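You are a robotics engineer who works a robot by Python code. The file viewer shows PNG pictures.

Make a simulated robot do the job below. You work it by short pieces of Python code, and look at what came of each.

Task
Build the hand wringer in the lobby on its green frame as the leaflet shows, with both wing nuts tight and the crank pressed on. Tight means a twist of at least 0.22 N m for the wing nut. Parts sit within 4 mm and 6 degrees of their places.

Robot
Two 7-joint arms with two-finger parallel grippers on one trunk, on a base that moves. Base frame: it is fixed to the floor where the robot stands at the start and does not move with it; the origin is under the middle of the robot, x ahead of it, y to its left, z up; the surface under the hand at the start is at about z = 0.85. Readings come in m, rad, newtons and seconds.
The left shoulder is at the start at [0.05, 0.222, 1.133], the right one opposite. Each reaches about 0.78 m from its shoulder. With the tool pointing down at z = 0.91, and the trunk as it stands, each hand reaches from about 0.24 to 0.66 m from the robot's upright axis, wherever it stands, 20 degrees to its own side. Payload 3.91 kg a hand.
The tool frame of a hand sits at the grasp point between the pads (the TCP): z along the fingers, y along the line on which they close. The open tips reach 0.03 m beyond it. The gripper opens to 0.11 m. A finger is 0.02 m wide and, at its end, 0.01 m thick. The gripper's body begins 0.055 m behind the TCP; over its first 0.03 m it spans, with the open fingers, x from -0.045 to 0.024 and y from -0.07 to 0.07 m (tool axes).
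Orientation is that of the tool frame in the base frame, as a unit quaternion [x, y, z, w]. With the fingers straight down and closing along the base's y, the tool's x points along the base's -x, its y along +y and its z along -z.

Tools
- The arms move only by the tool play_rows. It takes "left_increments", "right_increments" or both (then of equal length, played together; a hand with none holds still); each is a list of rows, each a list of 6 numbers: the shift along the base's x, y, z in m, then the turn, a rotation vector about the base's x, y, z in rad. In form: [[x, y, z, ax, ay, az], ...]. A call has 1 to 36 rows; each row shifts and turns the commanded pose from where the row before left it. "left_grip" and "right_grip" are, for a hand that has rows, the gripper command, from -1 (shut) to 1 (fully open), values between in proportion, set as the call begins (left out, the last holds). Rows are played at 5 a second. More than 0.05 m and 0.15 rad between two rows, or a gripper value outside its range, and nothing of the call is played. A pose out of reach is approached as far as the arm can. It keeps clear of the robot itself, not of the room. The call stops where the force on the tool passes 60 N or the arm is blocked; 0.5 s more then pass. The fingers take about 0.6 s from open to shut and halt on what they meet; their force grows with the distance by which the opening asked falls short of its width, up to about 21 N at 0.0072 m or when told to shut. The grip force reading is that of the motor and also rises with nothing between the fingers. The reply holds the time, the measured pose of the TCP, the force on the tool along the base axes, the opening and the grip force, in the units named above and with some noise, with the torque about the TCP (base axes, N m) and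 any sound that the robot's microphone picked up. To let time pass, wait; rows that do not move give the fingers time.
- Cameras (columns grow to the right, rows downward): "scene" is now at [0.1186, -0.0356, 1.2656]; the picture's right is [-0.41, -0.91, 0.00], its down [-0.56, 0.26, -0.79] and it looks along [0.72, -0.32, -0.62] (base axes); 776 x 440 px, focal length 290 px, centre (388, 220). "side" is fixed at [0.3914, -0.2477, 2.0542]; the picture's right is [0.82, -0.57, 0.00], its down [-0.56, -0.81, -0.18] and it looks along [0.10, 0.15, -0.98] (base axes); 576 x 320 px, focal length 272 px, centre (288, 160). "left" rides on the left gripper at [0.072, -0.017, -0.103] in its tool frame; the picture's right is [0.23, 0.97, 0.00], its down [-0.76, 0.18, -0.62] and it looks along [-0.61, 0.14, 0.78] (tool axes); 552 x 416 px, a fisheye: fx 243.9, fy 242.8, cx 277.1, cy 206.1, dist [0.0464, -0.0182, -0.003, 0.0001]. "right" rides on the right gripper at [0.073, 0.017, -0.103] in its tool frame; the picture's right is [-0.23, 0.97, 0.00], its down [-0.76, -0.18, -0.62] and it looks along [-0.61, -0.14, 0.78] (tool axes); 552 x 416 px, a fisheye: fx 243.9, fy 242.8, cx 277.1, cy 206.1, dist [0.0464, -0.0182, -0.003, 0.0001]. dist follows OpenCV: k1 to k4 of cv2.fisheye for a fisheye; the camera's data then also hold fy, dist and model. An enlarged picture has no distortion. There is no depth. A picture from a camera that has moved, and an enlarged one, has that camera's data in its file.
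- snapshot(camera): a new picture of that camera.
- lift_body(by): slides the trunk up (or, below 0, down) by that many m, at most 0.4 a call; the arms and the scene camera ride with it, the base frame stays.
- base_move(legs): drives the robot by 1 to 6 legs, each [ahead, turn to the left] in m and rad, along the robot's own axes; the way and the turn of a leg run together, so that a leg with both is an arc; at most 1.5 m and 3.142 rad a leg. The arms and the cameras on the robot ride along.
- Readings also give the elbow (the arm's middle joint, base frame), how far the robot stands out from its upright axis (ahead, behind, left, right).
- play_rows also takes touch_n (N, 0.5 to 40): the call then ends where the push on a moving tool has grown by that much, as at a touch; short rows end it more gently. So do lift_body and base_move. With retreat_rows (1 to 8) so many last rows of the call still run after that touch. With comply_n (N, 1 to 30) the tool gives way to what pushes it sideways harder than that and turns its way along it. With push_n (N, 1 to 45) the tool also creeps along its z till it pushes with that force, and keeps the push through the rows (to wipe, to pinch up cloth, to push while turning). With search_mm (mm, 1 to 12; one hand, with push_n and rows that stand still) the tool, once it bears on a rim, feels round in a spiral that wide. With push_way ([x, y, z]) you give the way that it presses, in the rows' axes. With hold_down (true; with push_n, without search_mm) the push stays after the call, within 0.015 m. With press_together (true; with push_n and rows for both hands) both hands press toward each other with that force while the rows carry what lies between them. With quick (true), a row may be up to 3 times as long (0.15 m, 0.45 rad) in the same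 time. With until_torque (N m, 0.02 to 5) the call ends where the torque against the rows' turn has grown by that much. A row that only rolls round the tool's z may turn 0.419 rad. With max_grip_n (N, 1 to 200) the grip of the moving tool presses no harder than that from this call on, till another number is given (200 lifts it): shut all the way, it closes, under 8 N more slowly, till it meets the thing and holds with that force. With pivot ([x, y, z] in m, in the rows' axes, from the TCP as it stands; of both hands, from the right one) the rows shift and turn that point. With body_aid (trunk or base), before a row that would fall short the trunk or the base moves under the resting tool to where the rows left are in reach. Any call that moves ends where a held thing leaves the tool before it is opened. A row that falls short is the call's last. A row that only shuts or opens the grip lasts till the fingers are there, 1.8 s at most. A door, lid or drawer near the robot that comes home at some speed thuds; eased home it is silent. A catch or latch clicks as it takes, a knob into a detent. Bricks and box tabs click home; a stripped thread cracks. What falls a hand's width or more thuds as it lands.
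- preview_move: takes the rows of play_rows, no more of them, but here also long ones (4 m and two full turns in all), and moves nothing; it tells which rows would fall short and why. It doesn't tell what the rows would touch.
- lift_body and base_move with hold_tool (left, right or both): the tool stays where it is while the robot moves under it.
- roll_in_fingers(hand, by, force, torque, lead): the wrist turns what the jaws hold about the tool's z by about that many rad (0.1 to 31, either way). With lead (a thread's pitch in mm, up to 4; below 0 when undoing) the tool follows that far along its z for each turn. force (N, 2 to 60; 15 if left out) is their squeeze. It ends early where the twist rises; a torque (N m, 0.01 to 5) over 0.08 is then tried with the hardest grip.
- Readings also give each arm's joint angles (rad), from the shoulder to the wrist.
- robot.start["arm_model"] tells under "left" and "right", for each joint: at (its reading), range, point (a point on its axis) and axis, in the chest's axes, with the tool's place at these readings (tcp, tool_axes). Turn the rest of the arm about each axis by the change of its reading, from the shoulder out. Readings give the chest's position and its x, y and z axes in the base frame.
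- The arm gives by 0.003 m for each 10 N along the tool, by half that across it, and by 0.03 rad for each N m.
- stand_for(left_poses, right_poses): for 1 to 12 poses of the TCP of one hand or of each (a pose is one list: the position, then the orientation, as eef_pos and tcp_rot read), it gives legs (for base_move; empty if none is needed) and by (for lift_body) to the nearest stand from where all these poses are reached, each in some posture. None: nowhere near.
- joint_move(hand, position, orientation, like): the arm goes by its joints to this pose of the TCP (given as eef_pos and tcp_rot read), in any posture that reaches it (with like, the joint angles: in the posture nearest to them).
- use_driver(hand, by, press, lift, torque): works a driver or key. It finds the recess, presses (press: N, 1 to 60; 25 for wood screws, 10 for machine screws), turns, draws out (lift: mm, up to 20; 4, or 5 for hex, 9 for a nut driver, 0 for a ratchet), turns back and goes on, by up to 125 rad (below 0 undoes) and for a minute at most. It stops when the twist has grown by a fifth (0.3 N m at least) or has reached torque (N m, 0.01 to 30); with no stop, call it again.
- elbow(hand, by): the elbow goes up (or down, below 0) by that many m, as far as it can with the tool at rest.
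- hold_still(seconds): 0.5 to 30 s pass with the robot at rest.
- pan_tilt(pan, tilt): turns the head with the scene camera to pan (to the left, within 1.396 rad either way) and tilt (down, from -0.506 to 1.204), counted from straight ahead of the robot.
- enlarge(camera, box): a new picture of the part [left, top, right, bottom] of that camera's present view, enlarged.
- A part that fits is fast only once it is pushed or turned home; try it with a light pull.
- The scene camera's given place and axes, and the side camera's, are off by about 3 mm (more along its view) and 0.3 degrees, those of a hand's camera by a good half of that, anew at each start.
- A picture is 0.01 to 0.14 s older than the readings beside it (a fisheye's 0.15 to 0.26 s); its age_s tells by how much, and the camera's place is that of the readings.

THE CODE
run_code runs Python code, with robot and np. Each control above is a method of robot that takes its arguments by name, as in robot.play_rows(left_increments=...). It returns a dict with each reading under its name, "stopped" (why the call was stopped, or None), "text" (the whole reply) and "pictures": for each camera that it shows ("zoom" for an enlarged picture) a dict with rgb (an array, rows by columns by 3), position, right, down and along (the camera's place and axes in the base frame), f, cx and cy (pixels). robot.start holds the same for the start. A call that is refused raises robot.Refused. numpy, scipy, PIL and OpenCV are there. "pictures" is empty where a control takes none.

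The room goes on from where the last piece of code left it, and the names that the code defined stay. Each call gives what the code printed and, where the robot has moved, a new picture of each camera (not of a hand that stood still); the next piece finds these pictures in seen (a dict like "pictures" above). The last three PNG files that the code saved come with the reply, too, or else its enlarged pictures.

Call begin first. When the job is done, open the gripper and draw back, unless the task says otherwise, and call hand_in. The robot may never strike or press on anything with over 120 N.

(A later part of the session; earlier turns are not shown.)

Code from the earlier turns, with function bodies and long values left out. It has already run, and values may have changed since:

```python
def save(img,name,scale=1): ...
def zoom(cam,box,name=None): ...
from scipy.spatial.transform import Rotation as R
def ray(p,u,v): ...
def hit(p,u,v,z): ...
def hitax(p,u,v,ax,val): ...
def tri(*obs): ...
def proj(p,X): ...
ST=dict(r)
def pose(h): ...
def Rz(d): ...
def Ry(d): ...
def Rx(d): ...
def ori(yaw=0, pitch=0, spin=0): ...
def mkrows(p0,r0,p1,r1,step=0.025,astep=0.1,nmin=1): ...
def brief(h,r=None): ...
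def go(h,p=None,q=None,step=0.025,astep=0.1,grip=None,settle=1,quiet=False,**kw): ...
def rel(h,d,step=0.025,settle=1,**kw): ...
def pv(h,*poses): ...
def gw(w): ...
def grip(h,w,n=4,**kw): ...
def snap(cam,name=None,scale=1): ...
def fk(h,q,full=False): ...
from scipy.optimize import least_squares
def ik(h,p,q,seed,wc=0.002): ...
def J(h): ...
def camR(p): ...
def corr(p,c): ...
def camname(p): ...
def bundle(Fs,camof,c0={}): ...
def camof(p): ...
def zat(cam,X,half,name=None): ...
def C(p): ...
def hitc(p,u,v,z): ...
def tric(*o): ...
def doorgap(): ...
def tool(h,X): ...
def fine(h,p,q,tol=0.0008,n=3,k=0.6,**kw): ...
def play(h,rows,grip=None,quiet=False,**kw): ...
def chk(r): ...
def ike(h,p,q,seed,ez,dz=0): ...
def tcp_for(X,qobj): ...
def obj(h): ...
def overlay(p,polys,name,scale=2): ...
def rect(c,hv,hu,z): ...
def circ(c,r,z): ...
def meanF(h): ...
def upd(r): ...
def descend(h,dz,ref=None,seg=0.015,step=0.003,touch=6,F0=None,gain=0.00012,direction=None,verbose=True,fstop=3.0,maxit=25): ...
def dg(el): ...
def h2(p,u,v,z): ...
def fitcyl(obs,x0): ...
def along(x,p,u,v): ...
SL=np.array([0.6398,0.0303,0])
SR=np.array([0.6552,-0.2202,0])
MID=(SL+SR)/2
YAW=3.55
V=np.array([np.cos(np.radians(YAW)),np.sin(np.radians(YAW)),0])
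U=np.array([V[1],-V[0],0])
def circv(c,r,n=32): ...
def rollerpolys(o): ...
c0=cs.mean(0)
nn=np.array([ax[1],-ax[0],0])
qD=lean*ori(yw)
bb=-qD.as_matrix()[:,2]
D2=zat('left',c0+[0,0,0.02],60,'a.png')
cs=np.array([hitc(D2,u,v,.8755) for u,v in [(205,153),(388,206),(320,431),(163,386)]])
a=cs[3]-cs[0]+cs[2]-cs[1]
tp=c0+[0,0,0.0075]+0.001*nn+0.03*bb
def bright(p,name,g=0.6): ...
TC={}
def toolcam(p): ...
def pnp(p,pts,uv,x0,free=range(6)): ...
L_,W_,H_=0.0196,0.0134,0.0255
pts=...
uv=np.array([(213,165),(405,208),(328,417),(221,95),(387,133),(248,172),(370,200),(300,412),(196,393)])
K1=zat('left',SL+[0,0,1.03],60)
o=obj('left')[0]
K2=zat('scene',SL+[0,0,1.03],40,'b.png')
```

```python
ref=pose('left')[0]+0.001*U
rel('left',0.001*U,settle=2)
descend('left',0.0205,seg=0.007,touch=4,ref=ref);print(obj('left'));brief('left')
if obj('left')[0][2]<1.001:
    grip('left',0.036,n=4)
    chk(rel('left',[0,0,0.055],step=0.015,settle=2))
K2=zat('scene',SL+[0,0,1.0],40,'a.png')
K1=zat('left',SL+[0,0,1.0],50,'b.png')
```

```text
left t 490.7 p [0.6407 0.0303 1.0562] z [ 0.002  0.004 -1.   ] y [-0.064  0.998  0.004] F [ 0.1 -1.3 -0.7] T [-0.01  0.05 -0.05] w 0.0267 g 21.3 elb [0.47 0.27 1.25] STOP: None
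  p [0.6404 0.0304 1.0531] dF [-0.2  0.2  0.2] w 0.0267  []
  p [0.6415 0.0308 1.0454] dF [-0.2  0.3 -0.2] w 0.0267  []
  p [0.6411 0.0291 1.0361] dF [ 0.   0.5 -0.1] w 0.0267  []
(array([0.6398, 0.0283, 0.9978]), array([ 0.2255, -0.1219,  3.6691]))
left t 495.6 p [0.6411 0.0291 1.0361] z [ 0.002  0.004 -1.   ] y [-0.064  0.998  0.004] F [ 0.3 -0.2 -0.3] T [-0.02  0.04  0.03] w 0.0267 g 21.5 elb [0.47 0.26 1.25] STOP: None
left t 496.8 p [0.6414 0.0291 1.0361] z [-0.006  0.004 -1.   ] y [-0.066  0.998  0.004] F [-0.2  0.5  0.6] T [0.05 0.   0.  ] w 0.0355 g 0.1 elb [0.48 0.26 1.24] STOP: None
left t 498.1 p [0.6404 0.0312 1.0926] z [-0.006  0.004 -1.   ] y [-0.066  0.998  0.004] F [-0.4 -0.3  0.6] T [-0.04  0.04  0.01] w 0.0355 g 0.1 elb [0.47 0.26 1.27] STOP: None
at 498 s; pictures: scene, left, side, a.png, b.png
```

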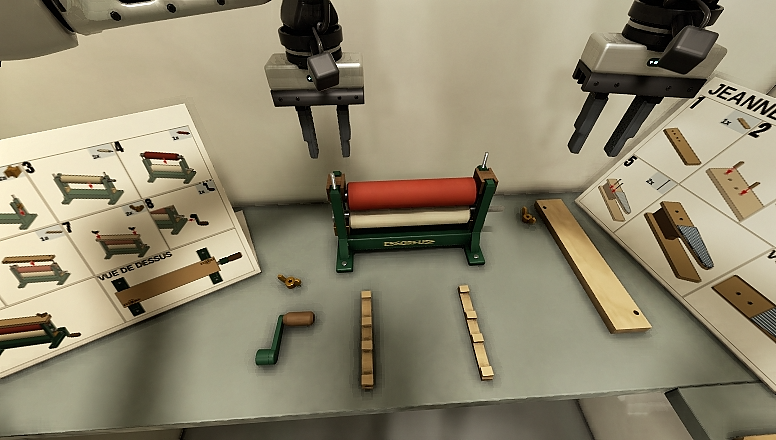

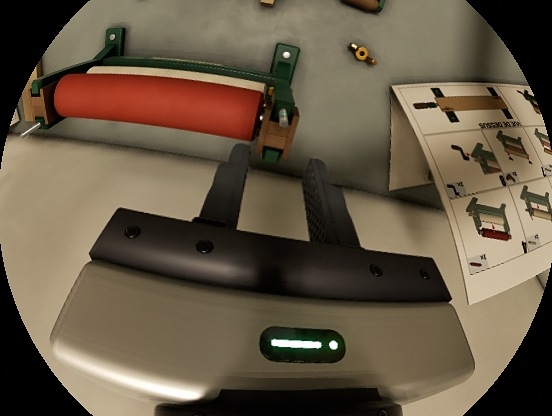

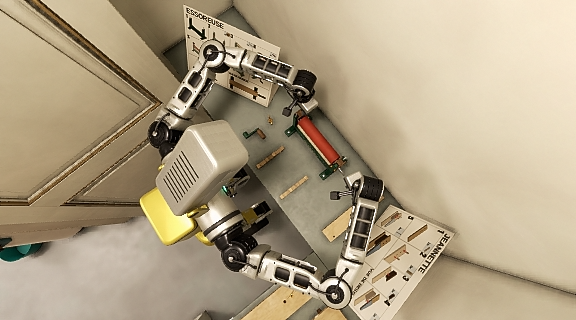

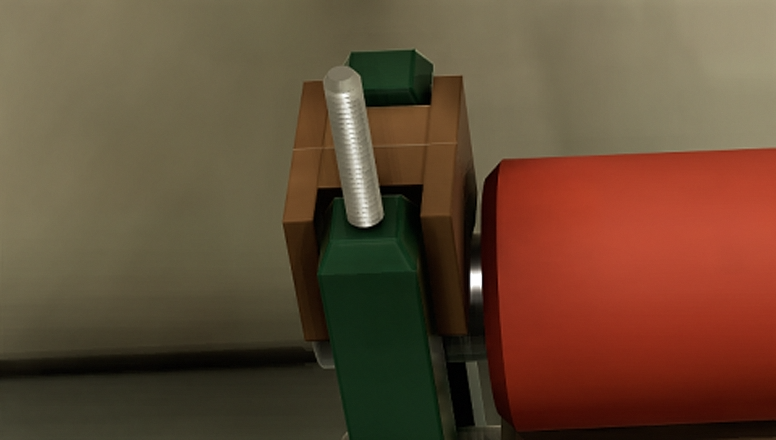

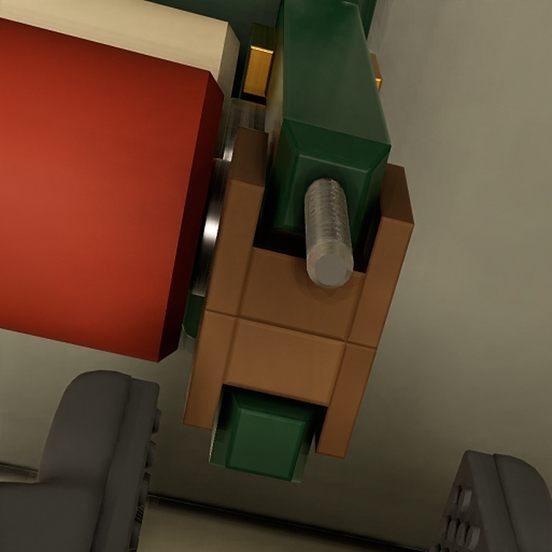

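```python
chk(go('left',[0.66,0.12,1.21],ori(0,0),settle=0,grip=1));print(doorgap())
chk(go('right',[0.54,-0.43,1.0],ori(3),settle=5,grip=gw(0.085)))
B1=zat('right',[0.49,-0.435,0.865],75,'a.png')
chk(go('right',[0.69,-0.42,1.0],ori(3),settle=5))
B2=zat('right',[0.72,-0.42,0.865],75,'b.png')
B3=zat('scene',[0.6,-0.42,0.865],120,'c.png')
```

```text
left t 499.9 p [0.6609 0.12   1.2109] z [ 0.002 -0.006 -1.   ] y [ 0.004  1.    -0.006] F [-0.3 -0.9 -0.1] T [ 0.   -0.01 -0.03] w 0.11 g 0.0 elb [0.44 0.29 1.31] STOP: None
0.152
right t 502.4 p [ 0.5364 -0.4317  1.0002] z [-0.004 -0.002 -1.   ] y [-0.054  0.999 -0.002] F [ 0.5  0.1 -0.4] T [ 0.04 -0.01 -0.01] w 0.0844 g 0.1 elb [ 0.28 -0.56  1.2 ] STOP: None
right t 504.9 p [ 0.6918 -0.4183  0.9978] z [ 0.002  0.    -1.   ] y [-0.054  0.999 -0.   ] F [0.2 0.1 0.3] T [-0.01  0.    0.  ] w 0.0844 g 0.0 elb [ 0.41 -0.48  1.21] STOP: None
at 505 s; pictures: scene, right, left, side, a.png, b.png, c.png
```

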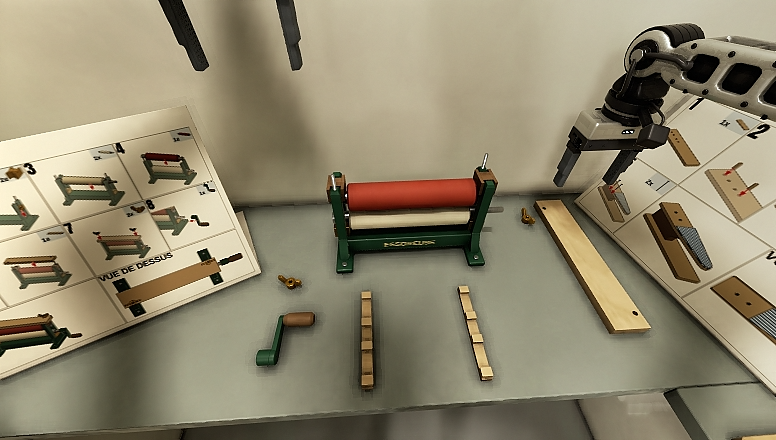

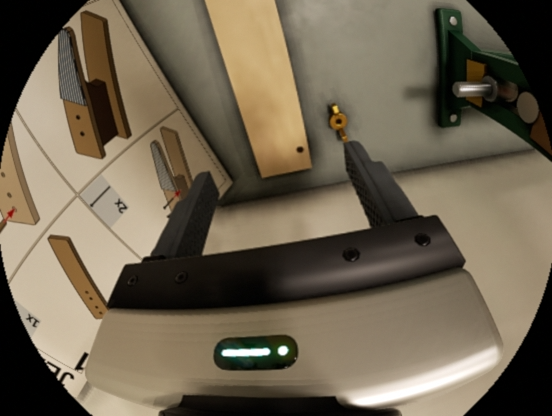

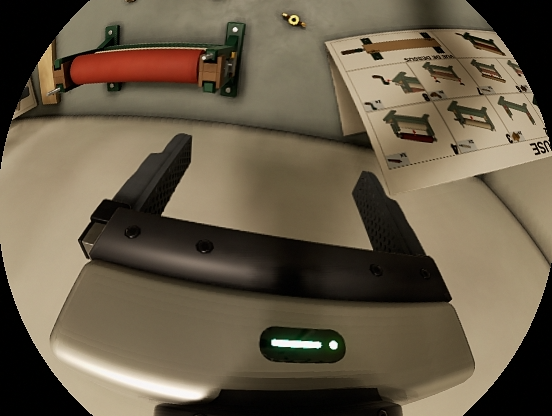

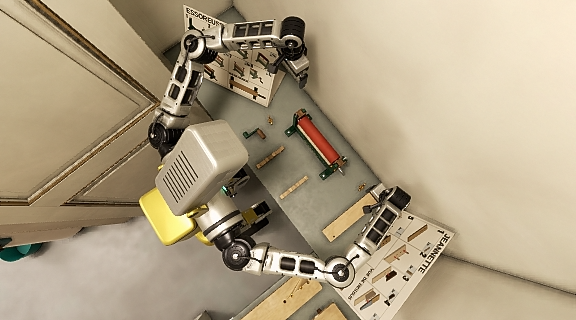

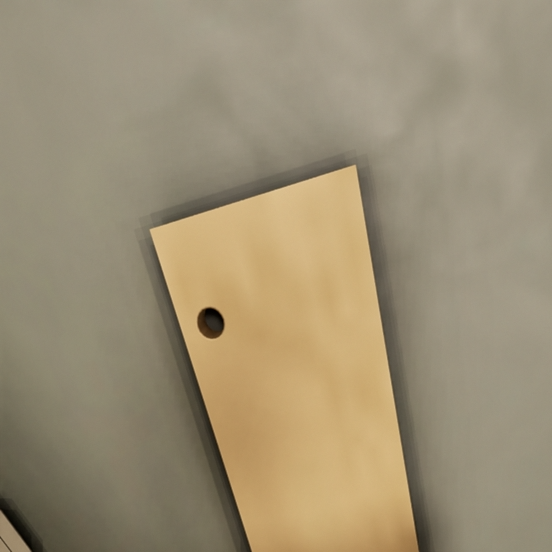

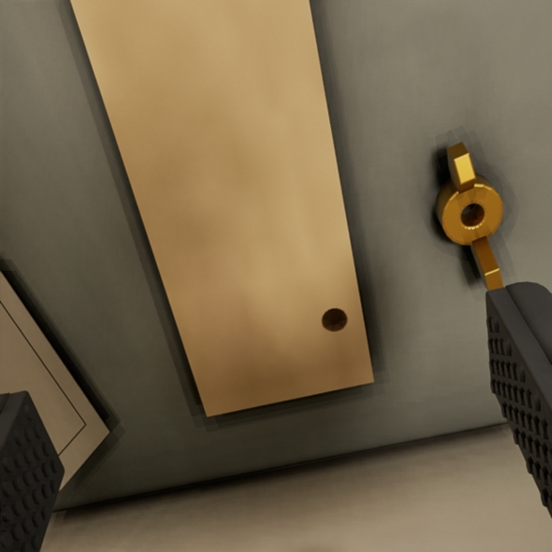

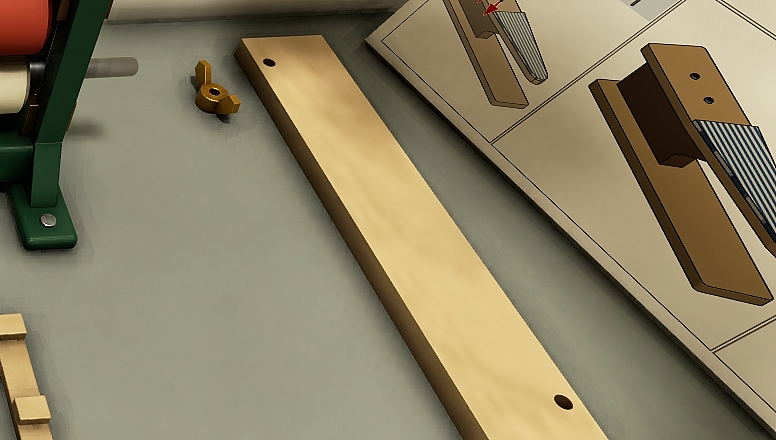

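```python
print(tric((B1,211,323),(B3,563,402)),tric((B2,334,320),(B3,269,62)),tric((B2,374,382),(B3,243,38)))
print('thick',tric((B2,374,382),(B3,243,38))[0], hitc(B3,234,55,.85))
for z in(.862,.864,.866):
    h1=hitc(B1,211,323,z);h2_=hitc(B2,334,320,z)
    cs=np.array([hitc(B1,150,229,z),hitc(B1,356,165,z),hitc(B2,374,382,z),hitc(B2,206,416,z)])
    a=cs[2]+cs[3]-cs[0]-cs[1];d=h2_-h1
    print(z,h1,h2_,np.linalg.norm(d),np.degrees(np.arctan2(d[1],d[0])),'ctr',cs.mean(0),(h1+h2_)/2,'L',np.linalg.norm(a)/2,'W',np.linalg.norm(cs[1]-cs[0]),np.linalg.norm(cs[2]-cs[3]),np.degrees(np.arctan2(a[1],a[0])))
print('hole d',np.linalg.norm(hitc(B1,198,327,.864)-hitc(B1,224,319,.864)))
sL=SL-0.02*V;sR=SR+0.02*V;d=sR-sL;print(sL,sR,np.linalg.norm(d),np.degrees(np.arctan2(d[1],d[0])))
```

```text
(array([ 0.4836, -0.4562,  0.8622]), [0.0007, 0.0007]) (array([ 0.7302, -0.4015,  0.863 ]), [0.0001, 0.0001]) (array([ 0.7534, -0.3912,  0.8646]), [0.0003, 0.0003])
thick [ 0.7534 -0.3912  0.8646] [ 0.7512 -0.3895  0.85  ]
0.862 [ 0.4842 -0.4559  0.862 ] [ 0.7305 -0.4015  0.862 ] 0.25222865872518385 12.444038561537758 ctr [ 0.6073 -0.4287  0.862 ] [ 0.6074 -0.4287  0.862 ] L 0.29946682860953977 W 0.058585394040056776 0.058618048393533774 3.27885650230346
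0.864 [ 0.4841 -0.4556  0.864 ] [ 0.7296 -0.4016  0.864 ] 0.25138678294965827 12.403777405081074 ctr [ 0.6068 -0.4286  0.864 ] [ 0.6068 -0.4286  0.864 ] L 0.2982444792391744 W 0.058100889471619885 0.058128607899640736 3.283726940789195
0.866 [ 0.4839 -0.4553  0.866 ] [ 0.7286 -0.4016  0.866 ] 0.25054503213625445 12.363245699397364 ctr [ 0.6062 -0.4284  0.866 ] [ 0.6063 -0.4284  0.866 ] L 0.2970221320416261 W 0.05761638490318295 0.05763916740574775 3.2886374663357705
hole d 0.008157308098326523
[0.6198 0.0291 0.    ] [ 0.6752 -0.219   0.    ] 0.2541184332637833 -77.42563712249427
at 505 s; pictures: none, as the robot has not moved
```

```python
c0=np.array([0.6072,-0.4287,0.85]);yw=3.28;q=ori(yw)
chk(go('right',c0+[0,0,0.07],q,settle=2,grip=gw(0.078)))
fine('right',c0+[0,0,0.05],q,n=3)
rel('right',[0,0,-0.025],step=0.002,touch_n=2.5)
rel('right',[0,0,0.0003],settle=2)
grip('right',0,n=6);print(meanF('right'))
GP=pose('right');OB=GP[1].inv().apply(c0-GP[0]);print(OB);OB[1]=0; OQ=GP[1].inv()*Rz(yw)
chk(rel('right',[0,0,0.012],step=0.003,settle=3));print(meanF('right'))
K1=zat('scene',c0,130,'a.png')
chk(play('right',[[0.015,0,0.005,0,0,0],[-0.015,0,-0.005,0,0,0],[0,0.01,0.005,0,0,0],[0,-0.01,-0.005,0,0,0]]+[[0]*6]*15))
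K2=zat('scene',c0,130,'b.png')
K3=zat('right',pose('right')[0]-[0,0,0.02],90,'c.png')
```

```text
right t 506.5 p [ 0.6061 -0.429   0.9211] z [ 0.004  0.004 -1.   ] y [-0.054  0.999  0.004] F [-0.9  0.3 -0.2] T [-0.03 -0.01  0.03] w 0.0777 g 0.0 elb [ 0.34 -0.53  1.18] STOP: None
right t 509.2 p [ 0.6061 -0.4301  0.9006] z [ 0.004 -0.002 -1.   ] y [-0.06   0.998 -0.002] F [-0.2  0.2  0.7] T [-0.02  0.01  0.02] w 0.0777 g 0.1 elb [ 0.35 -0.53  1.17] STOP: None
right t 512.2 p [ 0.6039 -0.4292  0.8802] z [ 0.006  0.    -1.   ] y [-0.062  0.998 -0.   ] F [0.1 0.4 0.4] T [0.   0.01 0.03] w 0.0777 g 0.1 elb [ 0.35 -0.53  1.17] STOP: stopped in row 12 (right hand): the force on the tool changed by as much as was asked; the commanded pose now lies on the row's line, as far along as the tool got
right t 512.9 p [ 0.6057 -0.4293  0.8803] z [ 0.004 -0.002 -1.   ] y [-0.06   0.998 -0.002] F [0.4 0.4 0.1] T [ 0.02 -0.02  0.  ] w 0.0777 g 0.1 elb [ 0.35 -0.53  1.17] STOP: None
right t 514.5 p [ 0.6054 -0.4301  0.879 ] z [ 0.002 -0.004 -1.   ] y [-0.062  0.998 -0.004] F [-0.3 -0.7  0.8] T [ 0.   -0.13  0.01] w 0.0576 g 20.6 elb [ 0.35 -0.53  1.17] STOP: None
[-0.29  0.1   0.19]
[-0.0018  0.0014  0.029 ]
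right t 516.0 p [ 0.6058 -0.4295  0.8925] z [-0.004 -0.002 -1.   ] y [-0.062  0.998 -0.002] F [ 0.5 -0.1 -1.3] T [ 0.04 -0.03 -0.01] w 0.0576 g 20.5 elb [ 0.35 -0.53  1.17] STOP: None
[ 0.06  0.26 -2.4 ]
right t 519.9 p [ 0.6062 -0.4308  0.893 ] z [ 0.004 -0.002 -1.   ] y [-0.056  0.998 -0.002] F [-0.1  0.3 -1.2] T [ 0.03  0.   -0.01] w 0.0576 g 21.1 elb [ 0.35 -0.53  1.17] STOP: None
at 520 s; pictures: scene, right, side, a.png, b.png, c.png
```

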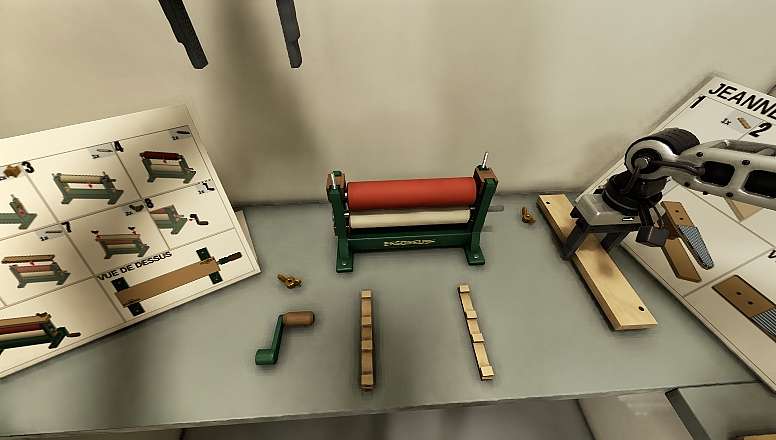

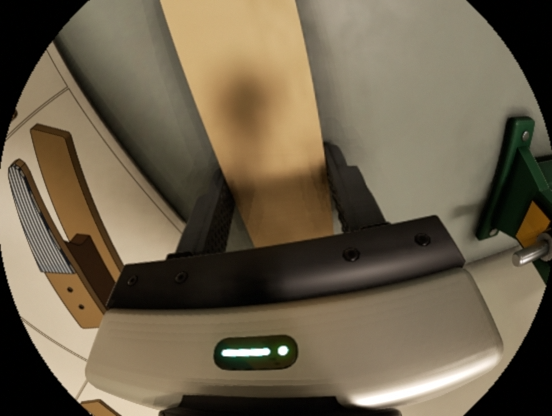

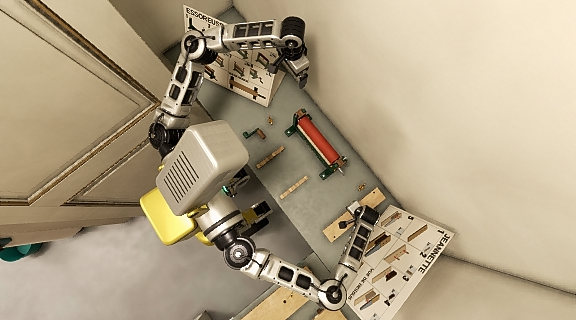

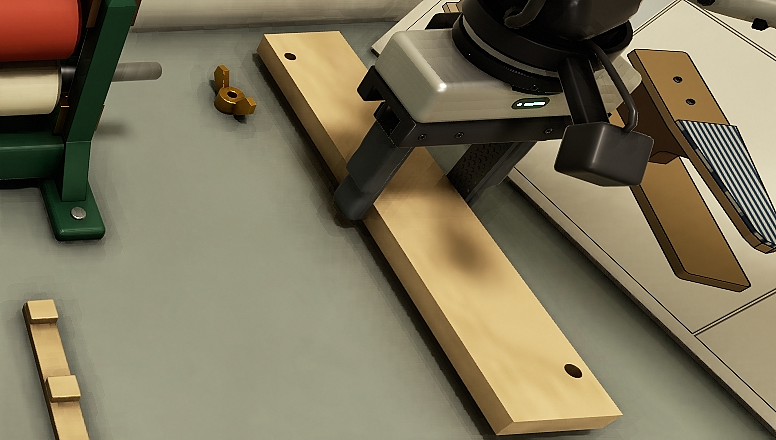

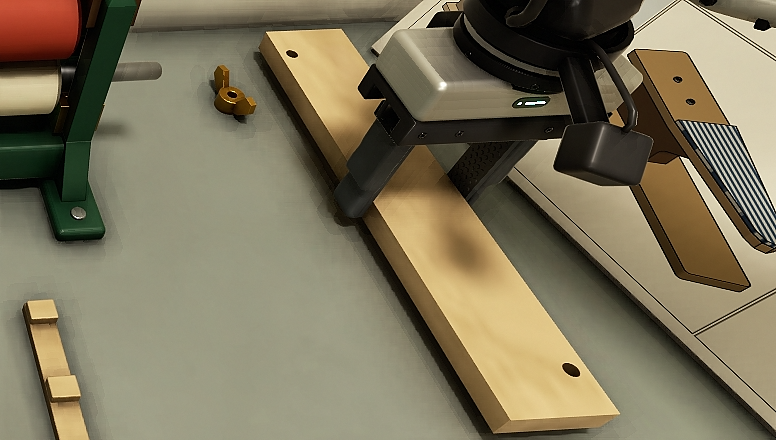

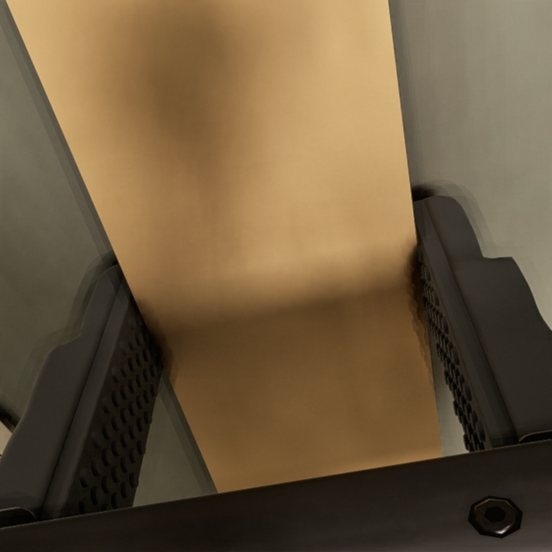

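```python
YB=YAW-90
for X,y_ in [([0.58,-0.42,0.90],0),([0.54,-0.37,0.90],-45),([0.53,-0.30,0.90],YB),([0.53,-0.12,0.92],YB),([0.55,-0.10,1.058],YB),(MID+[0,0,1.058],YB)]:
    chk(go('right',*tcp_for(X,Rz(y_)),step=0.012,astep=0.05,settle=0,quiet=True))
fine('right',*tcp_for(MID+[0,0,1.049],Rz(YB)),n=3,touch_n=3);print(obj('right'))
K1=zat('scene',sL+[0,0,1.05],40,'a.png')
K2=zat('scene',sR+[0,0,1.05],40,'b.png')
K3=zat('left',sL+[0,0,1.05],40,'c.png')
```

```text
right t 540.2 p [ 0.6481 -0.0937  1.0789] z [-0.006 -0.    -1.   ] y [ 0.997  0.071 -0.006] F [ 0.6 -0.2 -2.2] T [ 0.   -0.01  0.01] w 0.0576 g 20.9 elb [ 0.49 -0.33  1.23] STOP: None
(array([ 0.6481, -0.0955,  1.0499]), array([ -0.0918,   0.1184, -86.2213]))
at 540 s; pictures: scene, right, side, a.png, b.png, c.png
```

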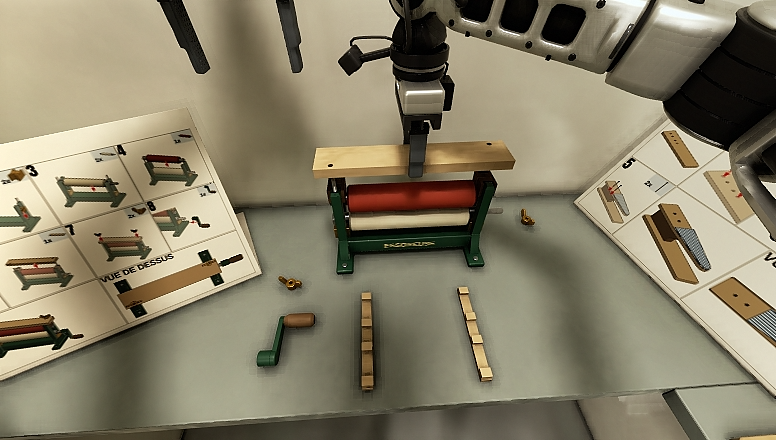

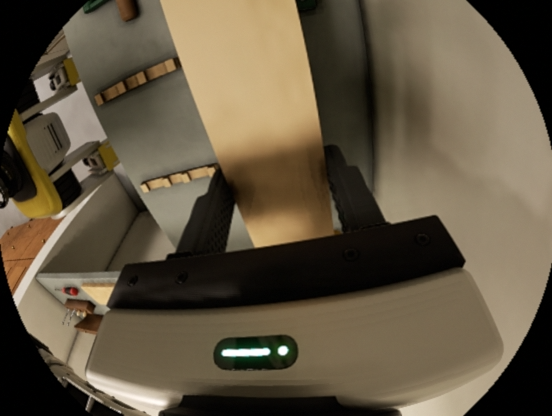

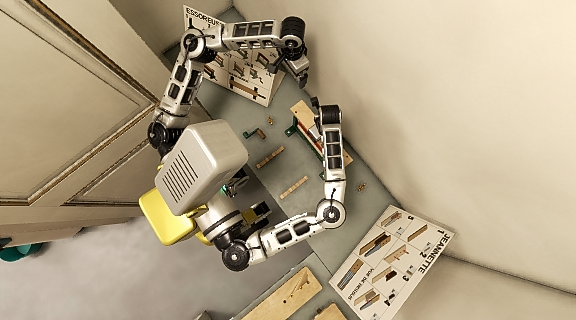

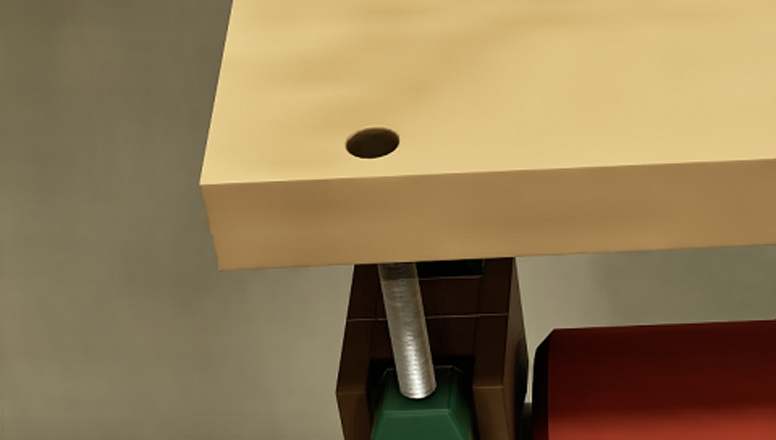

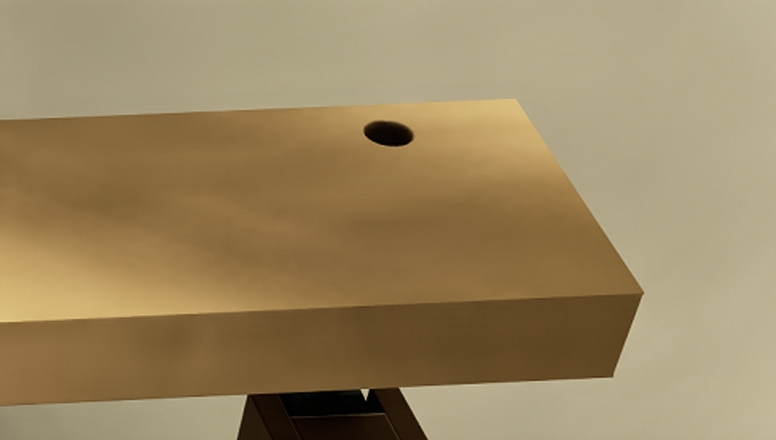

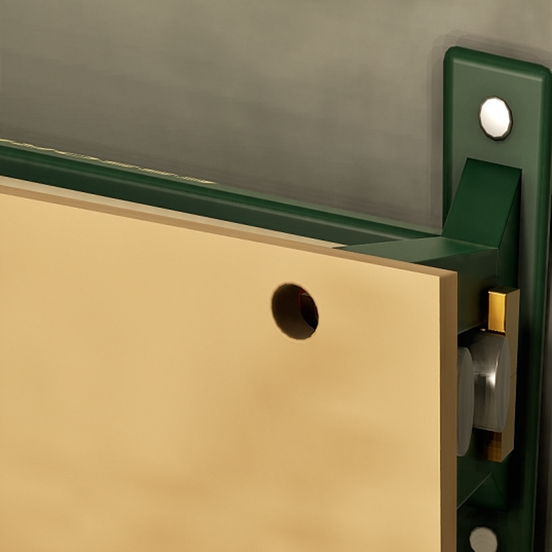

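```python
qv=ori(50);camoff=qv.apply(TC['left'][0]);tpv=np.array([sL[0],sL[1],1.28])-camoff;print(tpv)
chk(go('left',tpv,qv,settle=3,grip=gw(0.03)))
fine('left',tpv,qv,n=2);print(doorgap())
K3=zat('left',sL+[0,0,1.06],35,'a.png');print(K3['position'])
K4=zat('left',[0.61,-0.03,1.0],110,'b.png')
```

```text
[0.6533 0.0952 1.177 ]
left t 542.7 p [0.6536 0.0949 1.1779] z [ 0.  0. -1.] y [-0.767  0.642  0.   ] F [0.5 1.4 0.9] T [ 0.03 -0.01  0.03] w 0.0297 g 0.0 elb [0.44 0.29 1.31] STOP: None
left t 544.5 p [0.6505 0.0951 1.1762] z [-0.001  0.002 -1.   ] y [-0.767  0.642  0.002] F [ 0.1 -0.2  0.2] T [-0.04  0.02 -0.01] w 0.0297 g 0.0 elb [0.44 0.29 1.31] STOP: None
0.153
[0.6171 0.0306 1.2798]
at 545 s; pictures: scene, left, side, a.png, b.png
```

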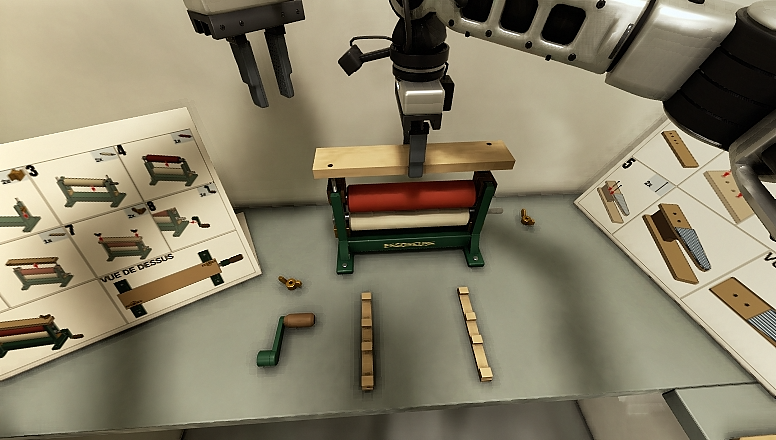

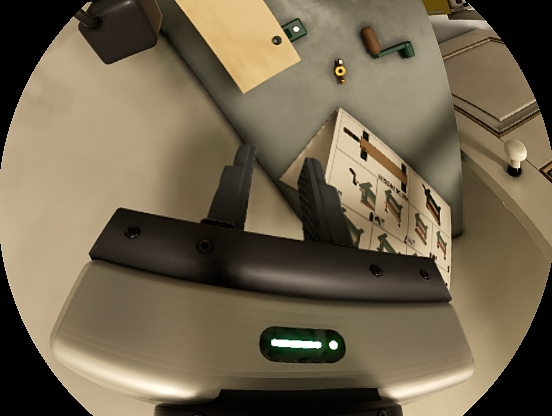

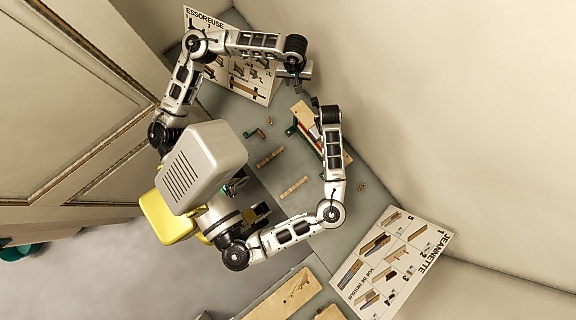

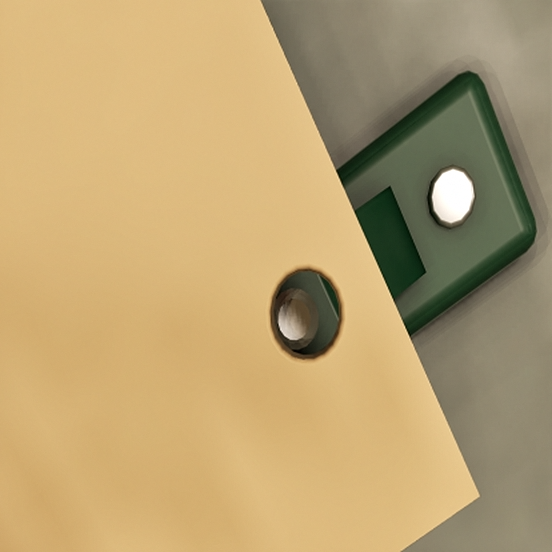

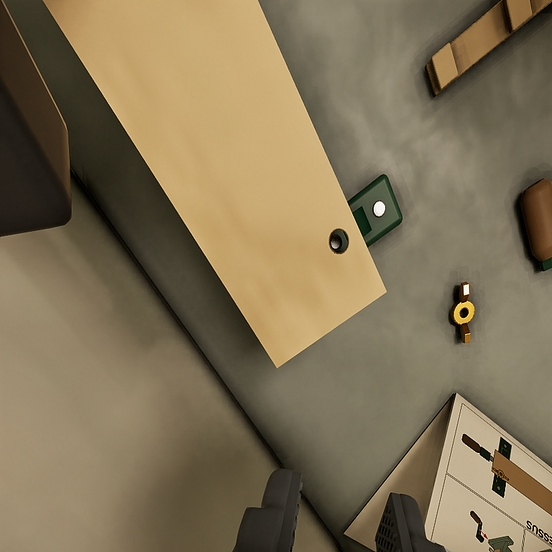

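```python
zt=1.0635
h=hitc(K3,307,313,zt);s=hitc(K3,292,316,1.044);print(h,s,s-h)
def yawof(a,b): d=a-b;return np.degrees(np.arctan2(d[0],-d[1]))
print('board',yawof(hitc(K4,259,0,zt),hitc(K4,386,292,zt)),yawof(hitc(K4,43,0,zt),hitc(K4,277,368,zt)),yawof(hitc(K3,261,0,zt),hitc(K3,480,496,zt)))
print('table edge',yawof(hitc(K4,72,172,.85),hitc(K4,272,466,.85)))
print('width',np.linalg.norm(hitc(K4,386,292,zt)-hitc(K4,277,368,zt)))
# scene camera: holes against the frame, along the frame
print('L',hitc(K1,373,143,zt),hitax(C(K1),418,395,0,sL[0]),hitax(C(K1),373,143,0,sL[0]))
print('R',hitc(K2,388,134,zt),hitax(C(K2),388,134,0,sR[0]))
print(hitc(K1,200,185,zt),hitc(K2,643,292,zt),yawof(hitc(K2,643,292,zt),hitc(K1,200,185,zt)))
```

```text
[0.618  0.0307 1.0635] [0.6198 0.0302 1.044 ] [ 0.0018 -0.0005 -0.0195]
board 3.6764733093038955 4.1227475563170675 4.0653394002255965
table edge 1.6750733630591876
width 0.056893691433640675
L [0.6158 0.0289 1.0635] [0.6198 0.0297 1.0107] [0.6198 0.0299 1.0606]
R [ 0.6724 -0.2153  1.0635] [ 0.6752 -0.2164  1.0618]
[0.6055 0.053  1.0635] [ 0.6268 -0.2436  1.0635] 4.112915559868908
at 545 s; pictures: none, as the robot has not moved
```

```python
play('right',[[0.001,-0.0004,-0.002,0,0,-0.005]]+[[0]*6]*4);print(obj('right'))
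K3=zat('left',sL+[0,0,1.06],35,'a.png')
FW=meanF('right');T0=np.array(ST['right_wrist_torque'])
r=rel('right',[0,0,-0.012],step=0.001,touch_n=2.5,settle=3);print(obj('right'),meanF('right')-FW)
K4=zat('left',sL+[0,0,1.06],35,'b.png')
K2=zat('scene',MID+[0,0,1.04],120,'c.png')
```

```text
right t 545.6 p [ 0.6484 -0.0932  1.0764] z [-0.006 -0.    -1.   ] y [ 0.997  0.071 -0.006] F [-0.4 -0.3 -1.6] T [0.   0.01 0.01] w 0.0576 g 20.7 elb [ 0.48 -0.33  1.23] STOP: None
(array([ 0.6484, -0.095 ,  1.0474]), array([ -0.0918,   0.1184, -86.2213]))
right t 548.2 p [ 0.6491 -0.0924  1.0677] z [-0.007 -0.002 -1.   ] y [ 0.998  0.061 -0.007] F [-0.6  0.  -2.6] T [ 0.05  0.02 -0.08] w 0.0576 g 21.0 elb [ 0.49 -0.33  1.23] STOP: stopped in row 11 (right hand): the force on the tool changed by as much as was asked; the commanded pose now lies on the row's line, as far along as the tool got
(array([ 0.649 , -0.0943,  1.0387]), array([ -0.1752,   0.0379, -86.7854])) [-0.58  0.06 -0.86]
at 548 s; pictures: scene, right, side, a.png, b.png, c.png
```

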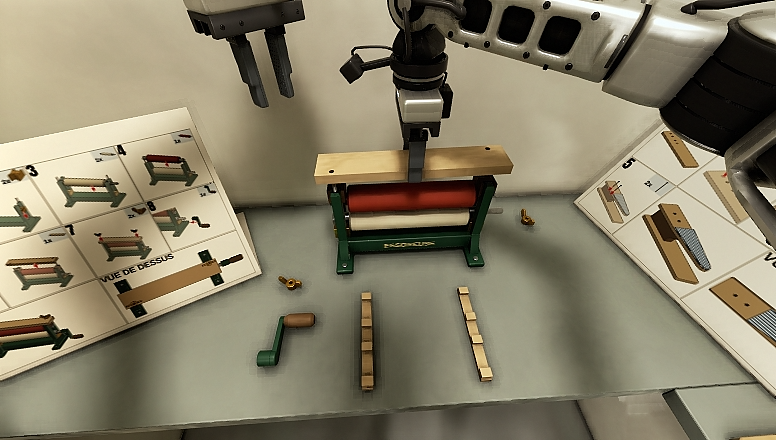

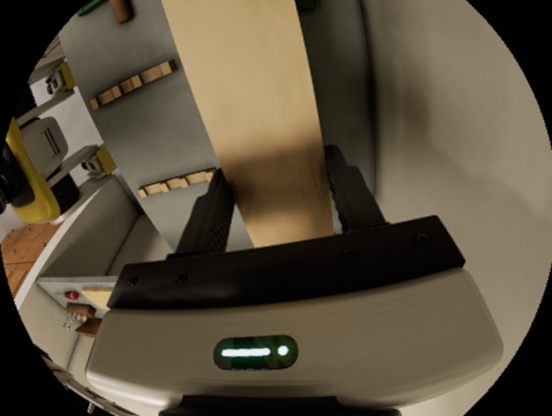

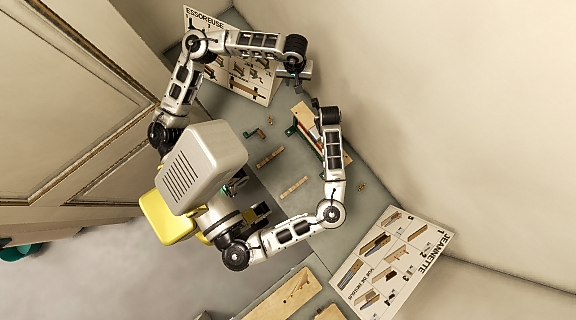

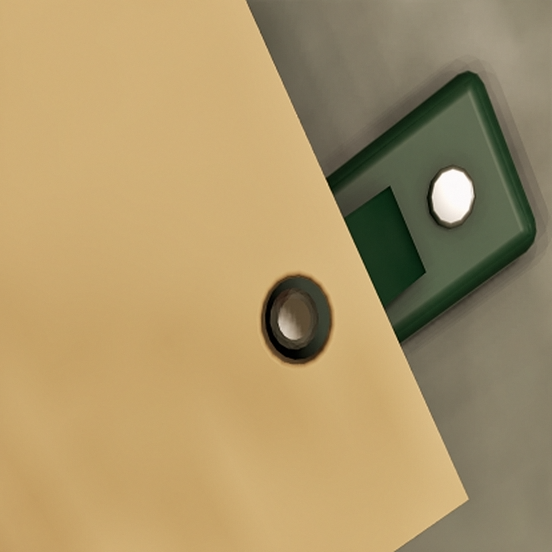

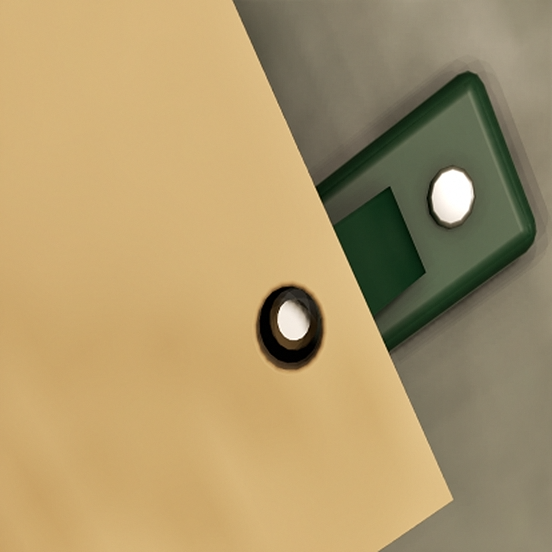

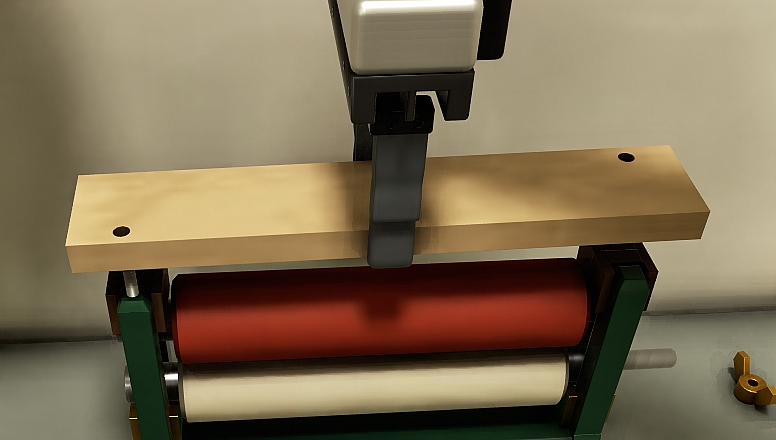

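```python
rel('right',[-0.0004,-0.0005,0],settle=2)
for i in range(4):
    s=descend('right',0.008,seg=0.008,step=0.002,touch=5,F0=FW);print(obj('right'),ST['right_wrist_torque'])
    if s: break
K4=zat('left',sL+[0,0,1.04],35,'b.png')
K2=zat('scene',MID+[0,0,1.02],120,'c.png')
```

```text
right t 549.0 p [ 0.6481 -0.094   1.0671] z [-0.006 -0.    -1.   ] y [ 0.998  0.064 -0.006] F [-1.8  0.7 -1.3] T [-0.04  0.03 -0.1 ] w 0.0576 g 20.8 elb [ 0.48 -0.33  1.22] STOP: None
  p [ 0.6484 -0.0959  1.06  ] dF [-2.   0.8  0. ] w 0.0576  []
  p [ 0.6486 -0.0946  1.0599] dF [-1.3  0.3  0.3] w 0.0576  []
(array([ 0.6486, -0.0964,  1.0309]), array([ -0.0921,   0.1173, -86.6234])) [-0.05, 0.03, -0.22]
  p [ 0.6472 -0.0949  1.0521] dF [-0.4 -0.2 -0.1] w 0.0576  []
(array([ 0.6471, -0.0968,  1.0231]), array([ -0.1752,   0.0393, -86.383 ])) [-0.01, -0.02, -0.08]
  p [ 0.6475 -0.0942  1.0448] dF [-0.8 -0.9  3.9] w 0.0576  []
(array([ 0.6476, -0.0958,  1.0158]), array([  0.1625,   0.5159, -86.4612])) [0.21, -0.11, -0.09]
  p [ 0.6474 -0.094   1.0448] dF [-0.2 -0.3  1.8] w 0.0576 stop []
(array([ 0.6475, -0.0956,  1.0158]), array([  0.1631,   0.516 , -86.2991])) [0.19, -0.02, 0.0]
at 560 s; pictures: scene, right, side, b.png, c.png
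```

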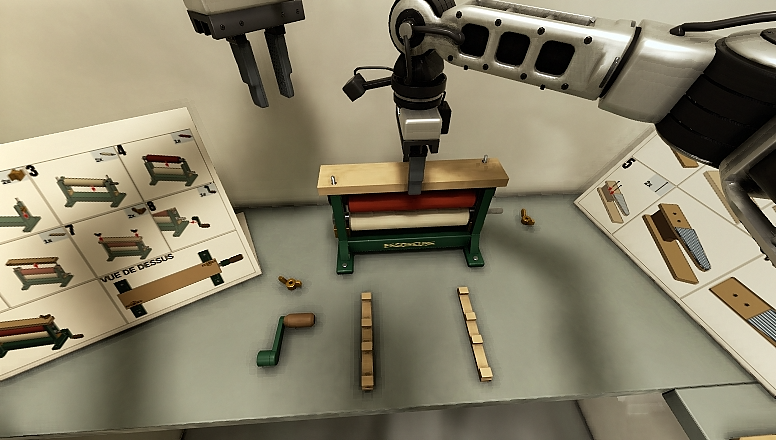

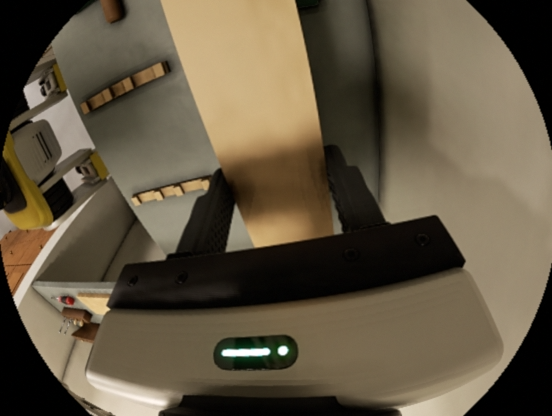

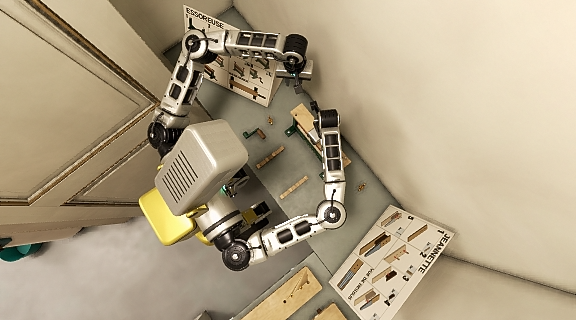

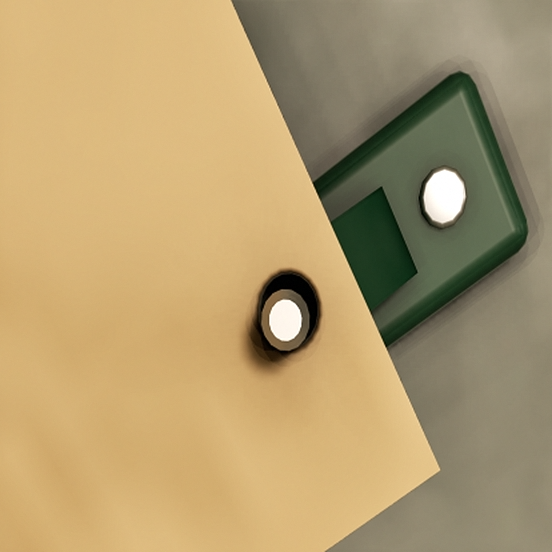

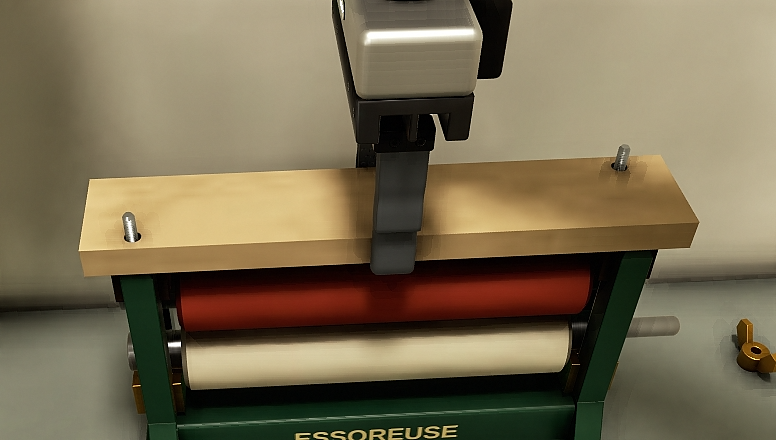

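```python
grip('right',0.08,n=4)
chk(rel('right',[0,0,0.07],step=0.015,settle=0))
chk(go('right',[0.56,-0.30,1.16],ori(-60),settle=0))
K2=zat('scene',MID+[0,0,1.0],120,'c.png')
nL=np.array([0.552,0.124,0.86])
chk(go('left',[0.60,0.12,1.12],ori(30),settle=0,grip=gw(0.065)));print(doorgap())
chk(go('left',[0.59,0.125,0.97],ori(20),settle=4));print(doorgap())
N1=zat('left',nL,35,'a.png')
chk(go('left',[0.555,0.11,0.93],ori(-20),settle=4));print(doorgap())
N2=zat('left',nL,45,'b.png')
```

```text
right t 560.9 p [ 0.6475 -0.0938  1.0448] z [-0.001 -0.004 -1.   ] y [ 0.998  0.068 -0.002] F [-0.8 -0.1 -0.4] T [0.04 0.04 0.02] w 0.0797 g 0.1 elb [ 0.49 -0.33  1.21] STOP: None
right t 562.3 p [ 0.6475 -0.0965  1.1131] z [ 0.    -0.003 -1.   ] y [ 0.998  0.068 -0.   ] F [ 0.1 -0.8  0.3] T [-0.01 -0.02 -0.02] w 0.0797 g 0.1 elb [ 0.48 -0.33  1.25] STOP: None
right t 564.8 p [ 0.5638 -0.2989  1.1628] z [-0.003  0.002 -1.   ] y [ 0.867  0.498 -0.002] F [ 0.9 -0.8  1. ] T [-0.01  0.02  0.01] w 0.0797 g 0.0 elb [ 0.38 -0.5   1.26] STOP: None
left t 565.9 p [0.601  0.1183 1.123 ] z [ 0.002  0.001 -1.   ] y [-0.497  0.868 -0.001] F [0.6 0.3 0.3] T [ 0.02  0.02 -0.03] w 0.0647 g 0.0 elb [0.42 0.35 1.28] STOP: None
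0.104
left t 568.2 p [0.5896 0.1285 0.9678] z [-0.004 -0.003 -1.   ] y [-0.347  0.938 -0.001] F [ 0.1  0.7 -1.6] T [0.02 0.01 0.  ] w 0.0647 g 0.1 elb [0.43 0.36 1.22] STOP: None
0.098
left t 570.7 p [0.5554 0.1076 0.9313] z [ 0.005 -0.005 -1.   ] y [ 0.341  0.94  -0.003] F [-0.7  0.1  0.1] T [ 0.01 -0.03 -0.01] w 0.0647 g 0.0 elb [0.43 0.35 1.2 ] STOP: None
0.103
at 571 s; pictures: scene, right, left, side, c.png, a.png, b.png
```

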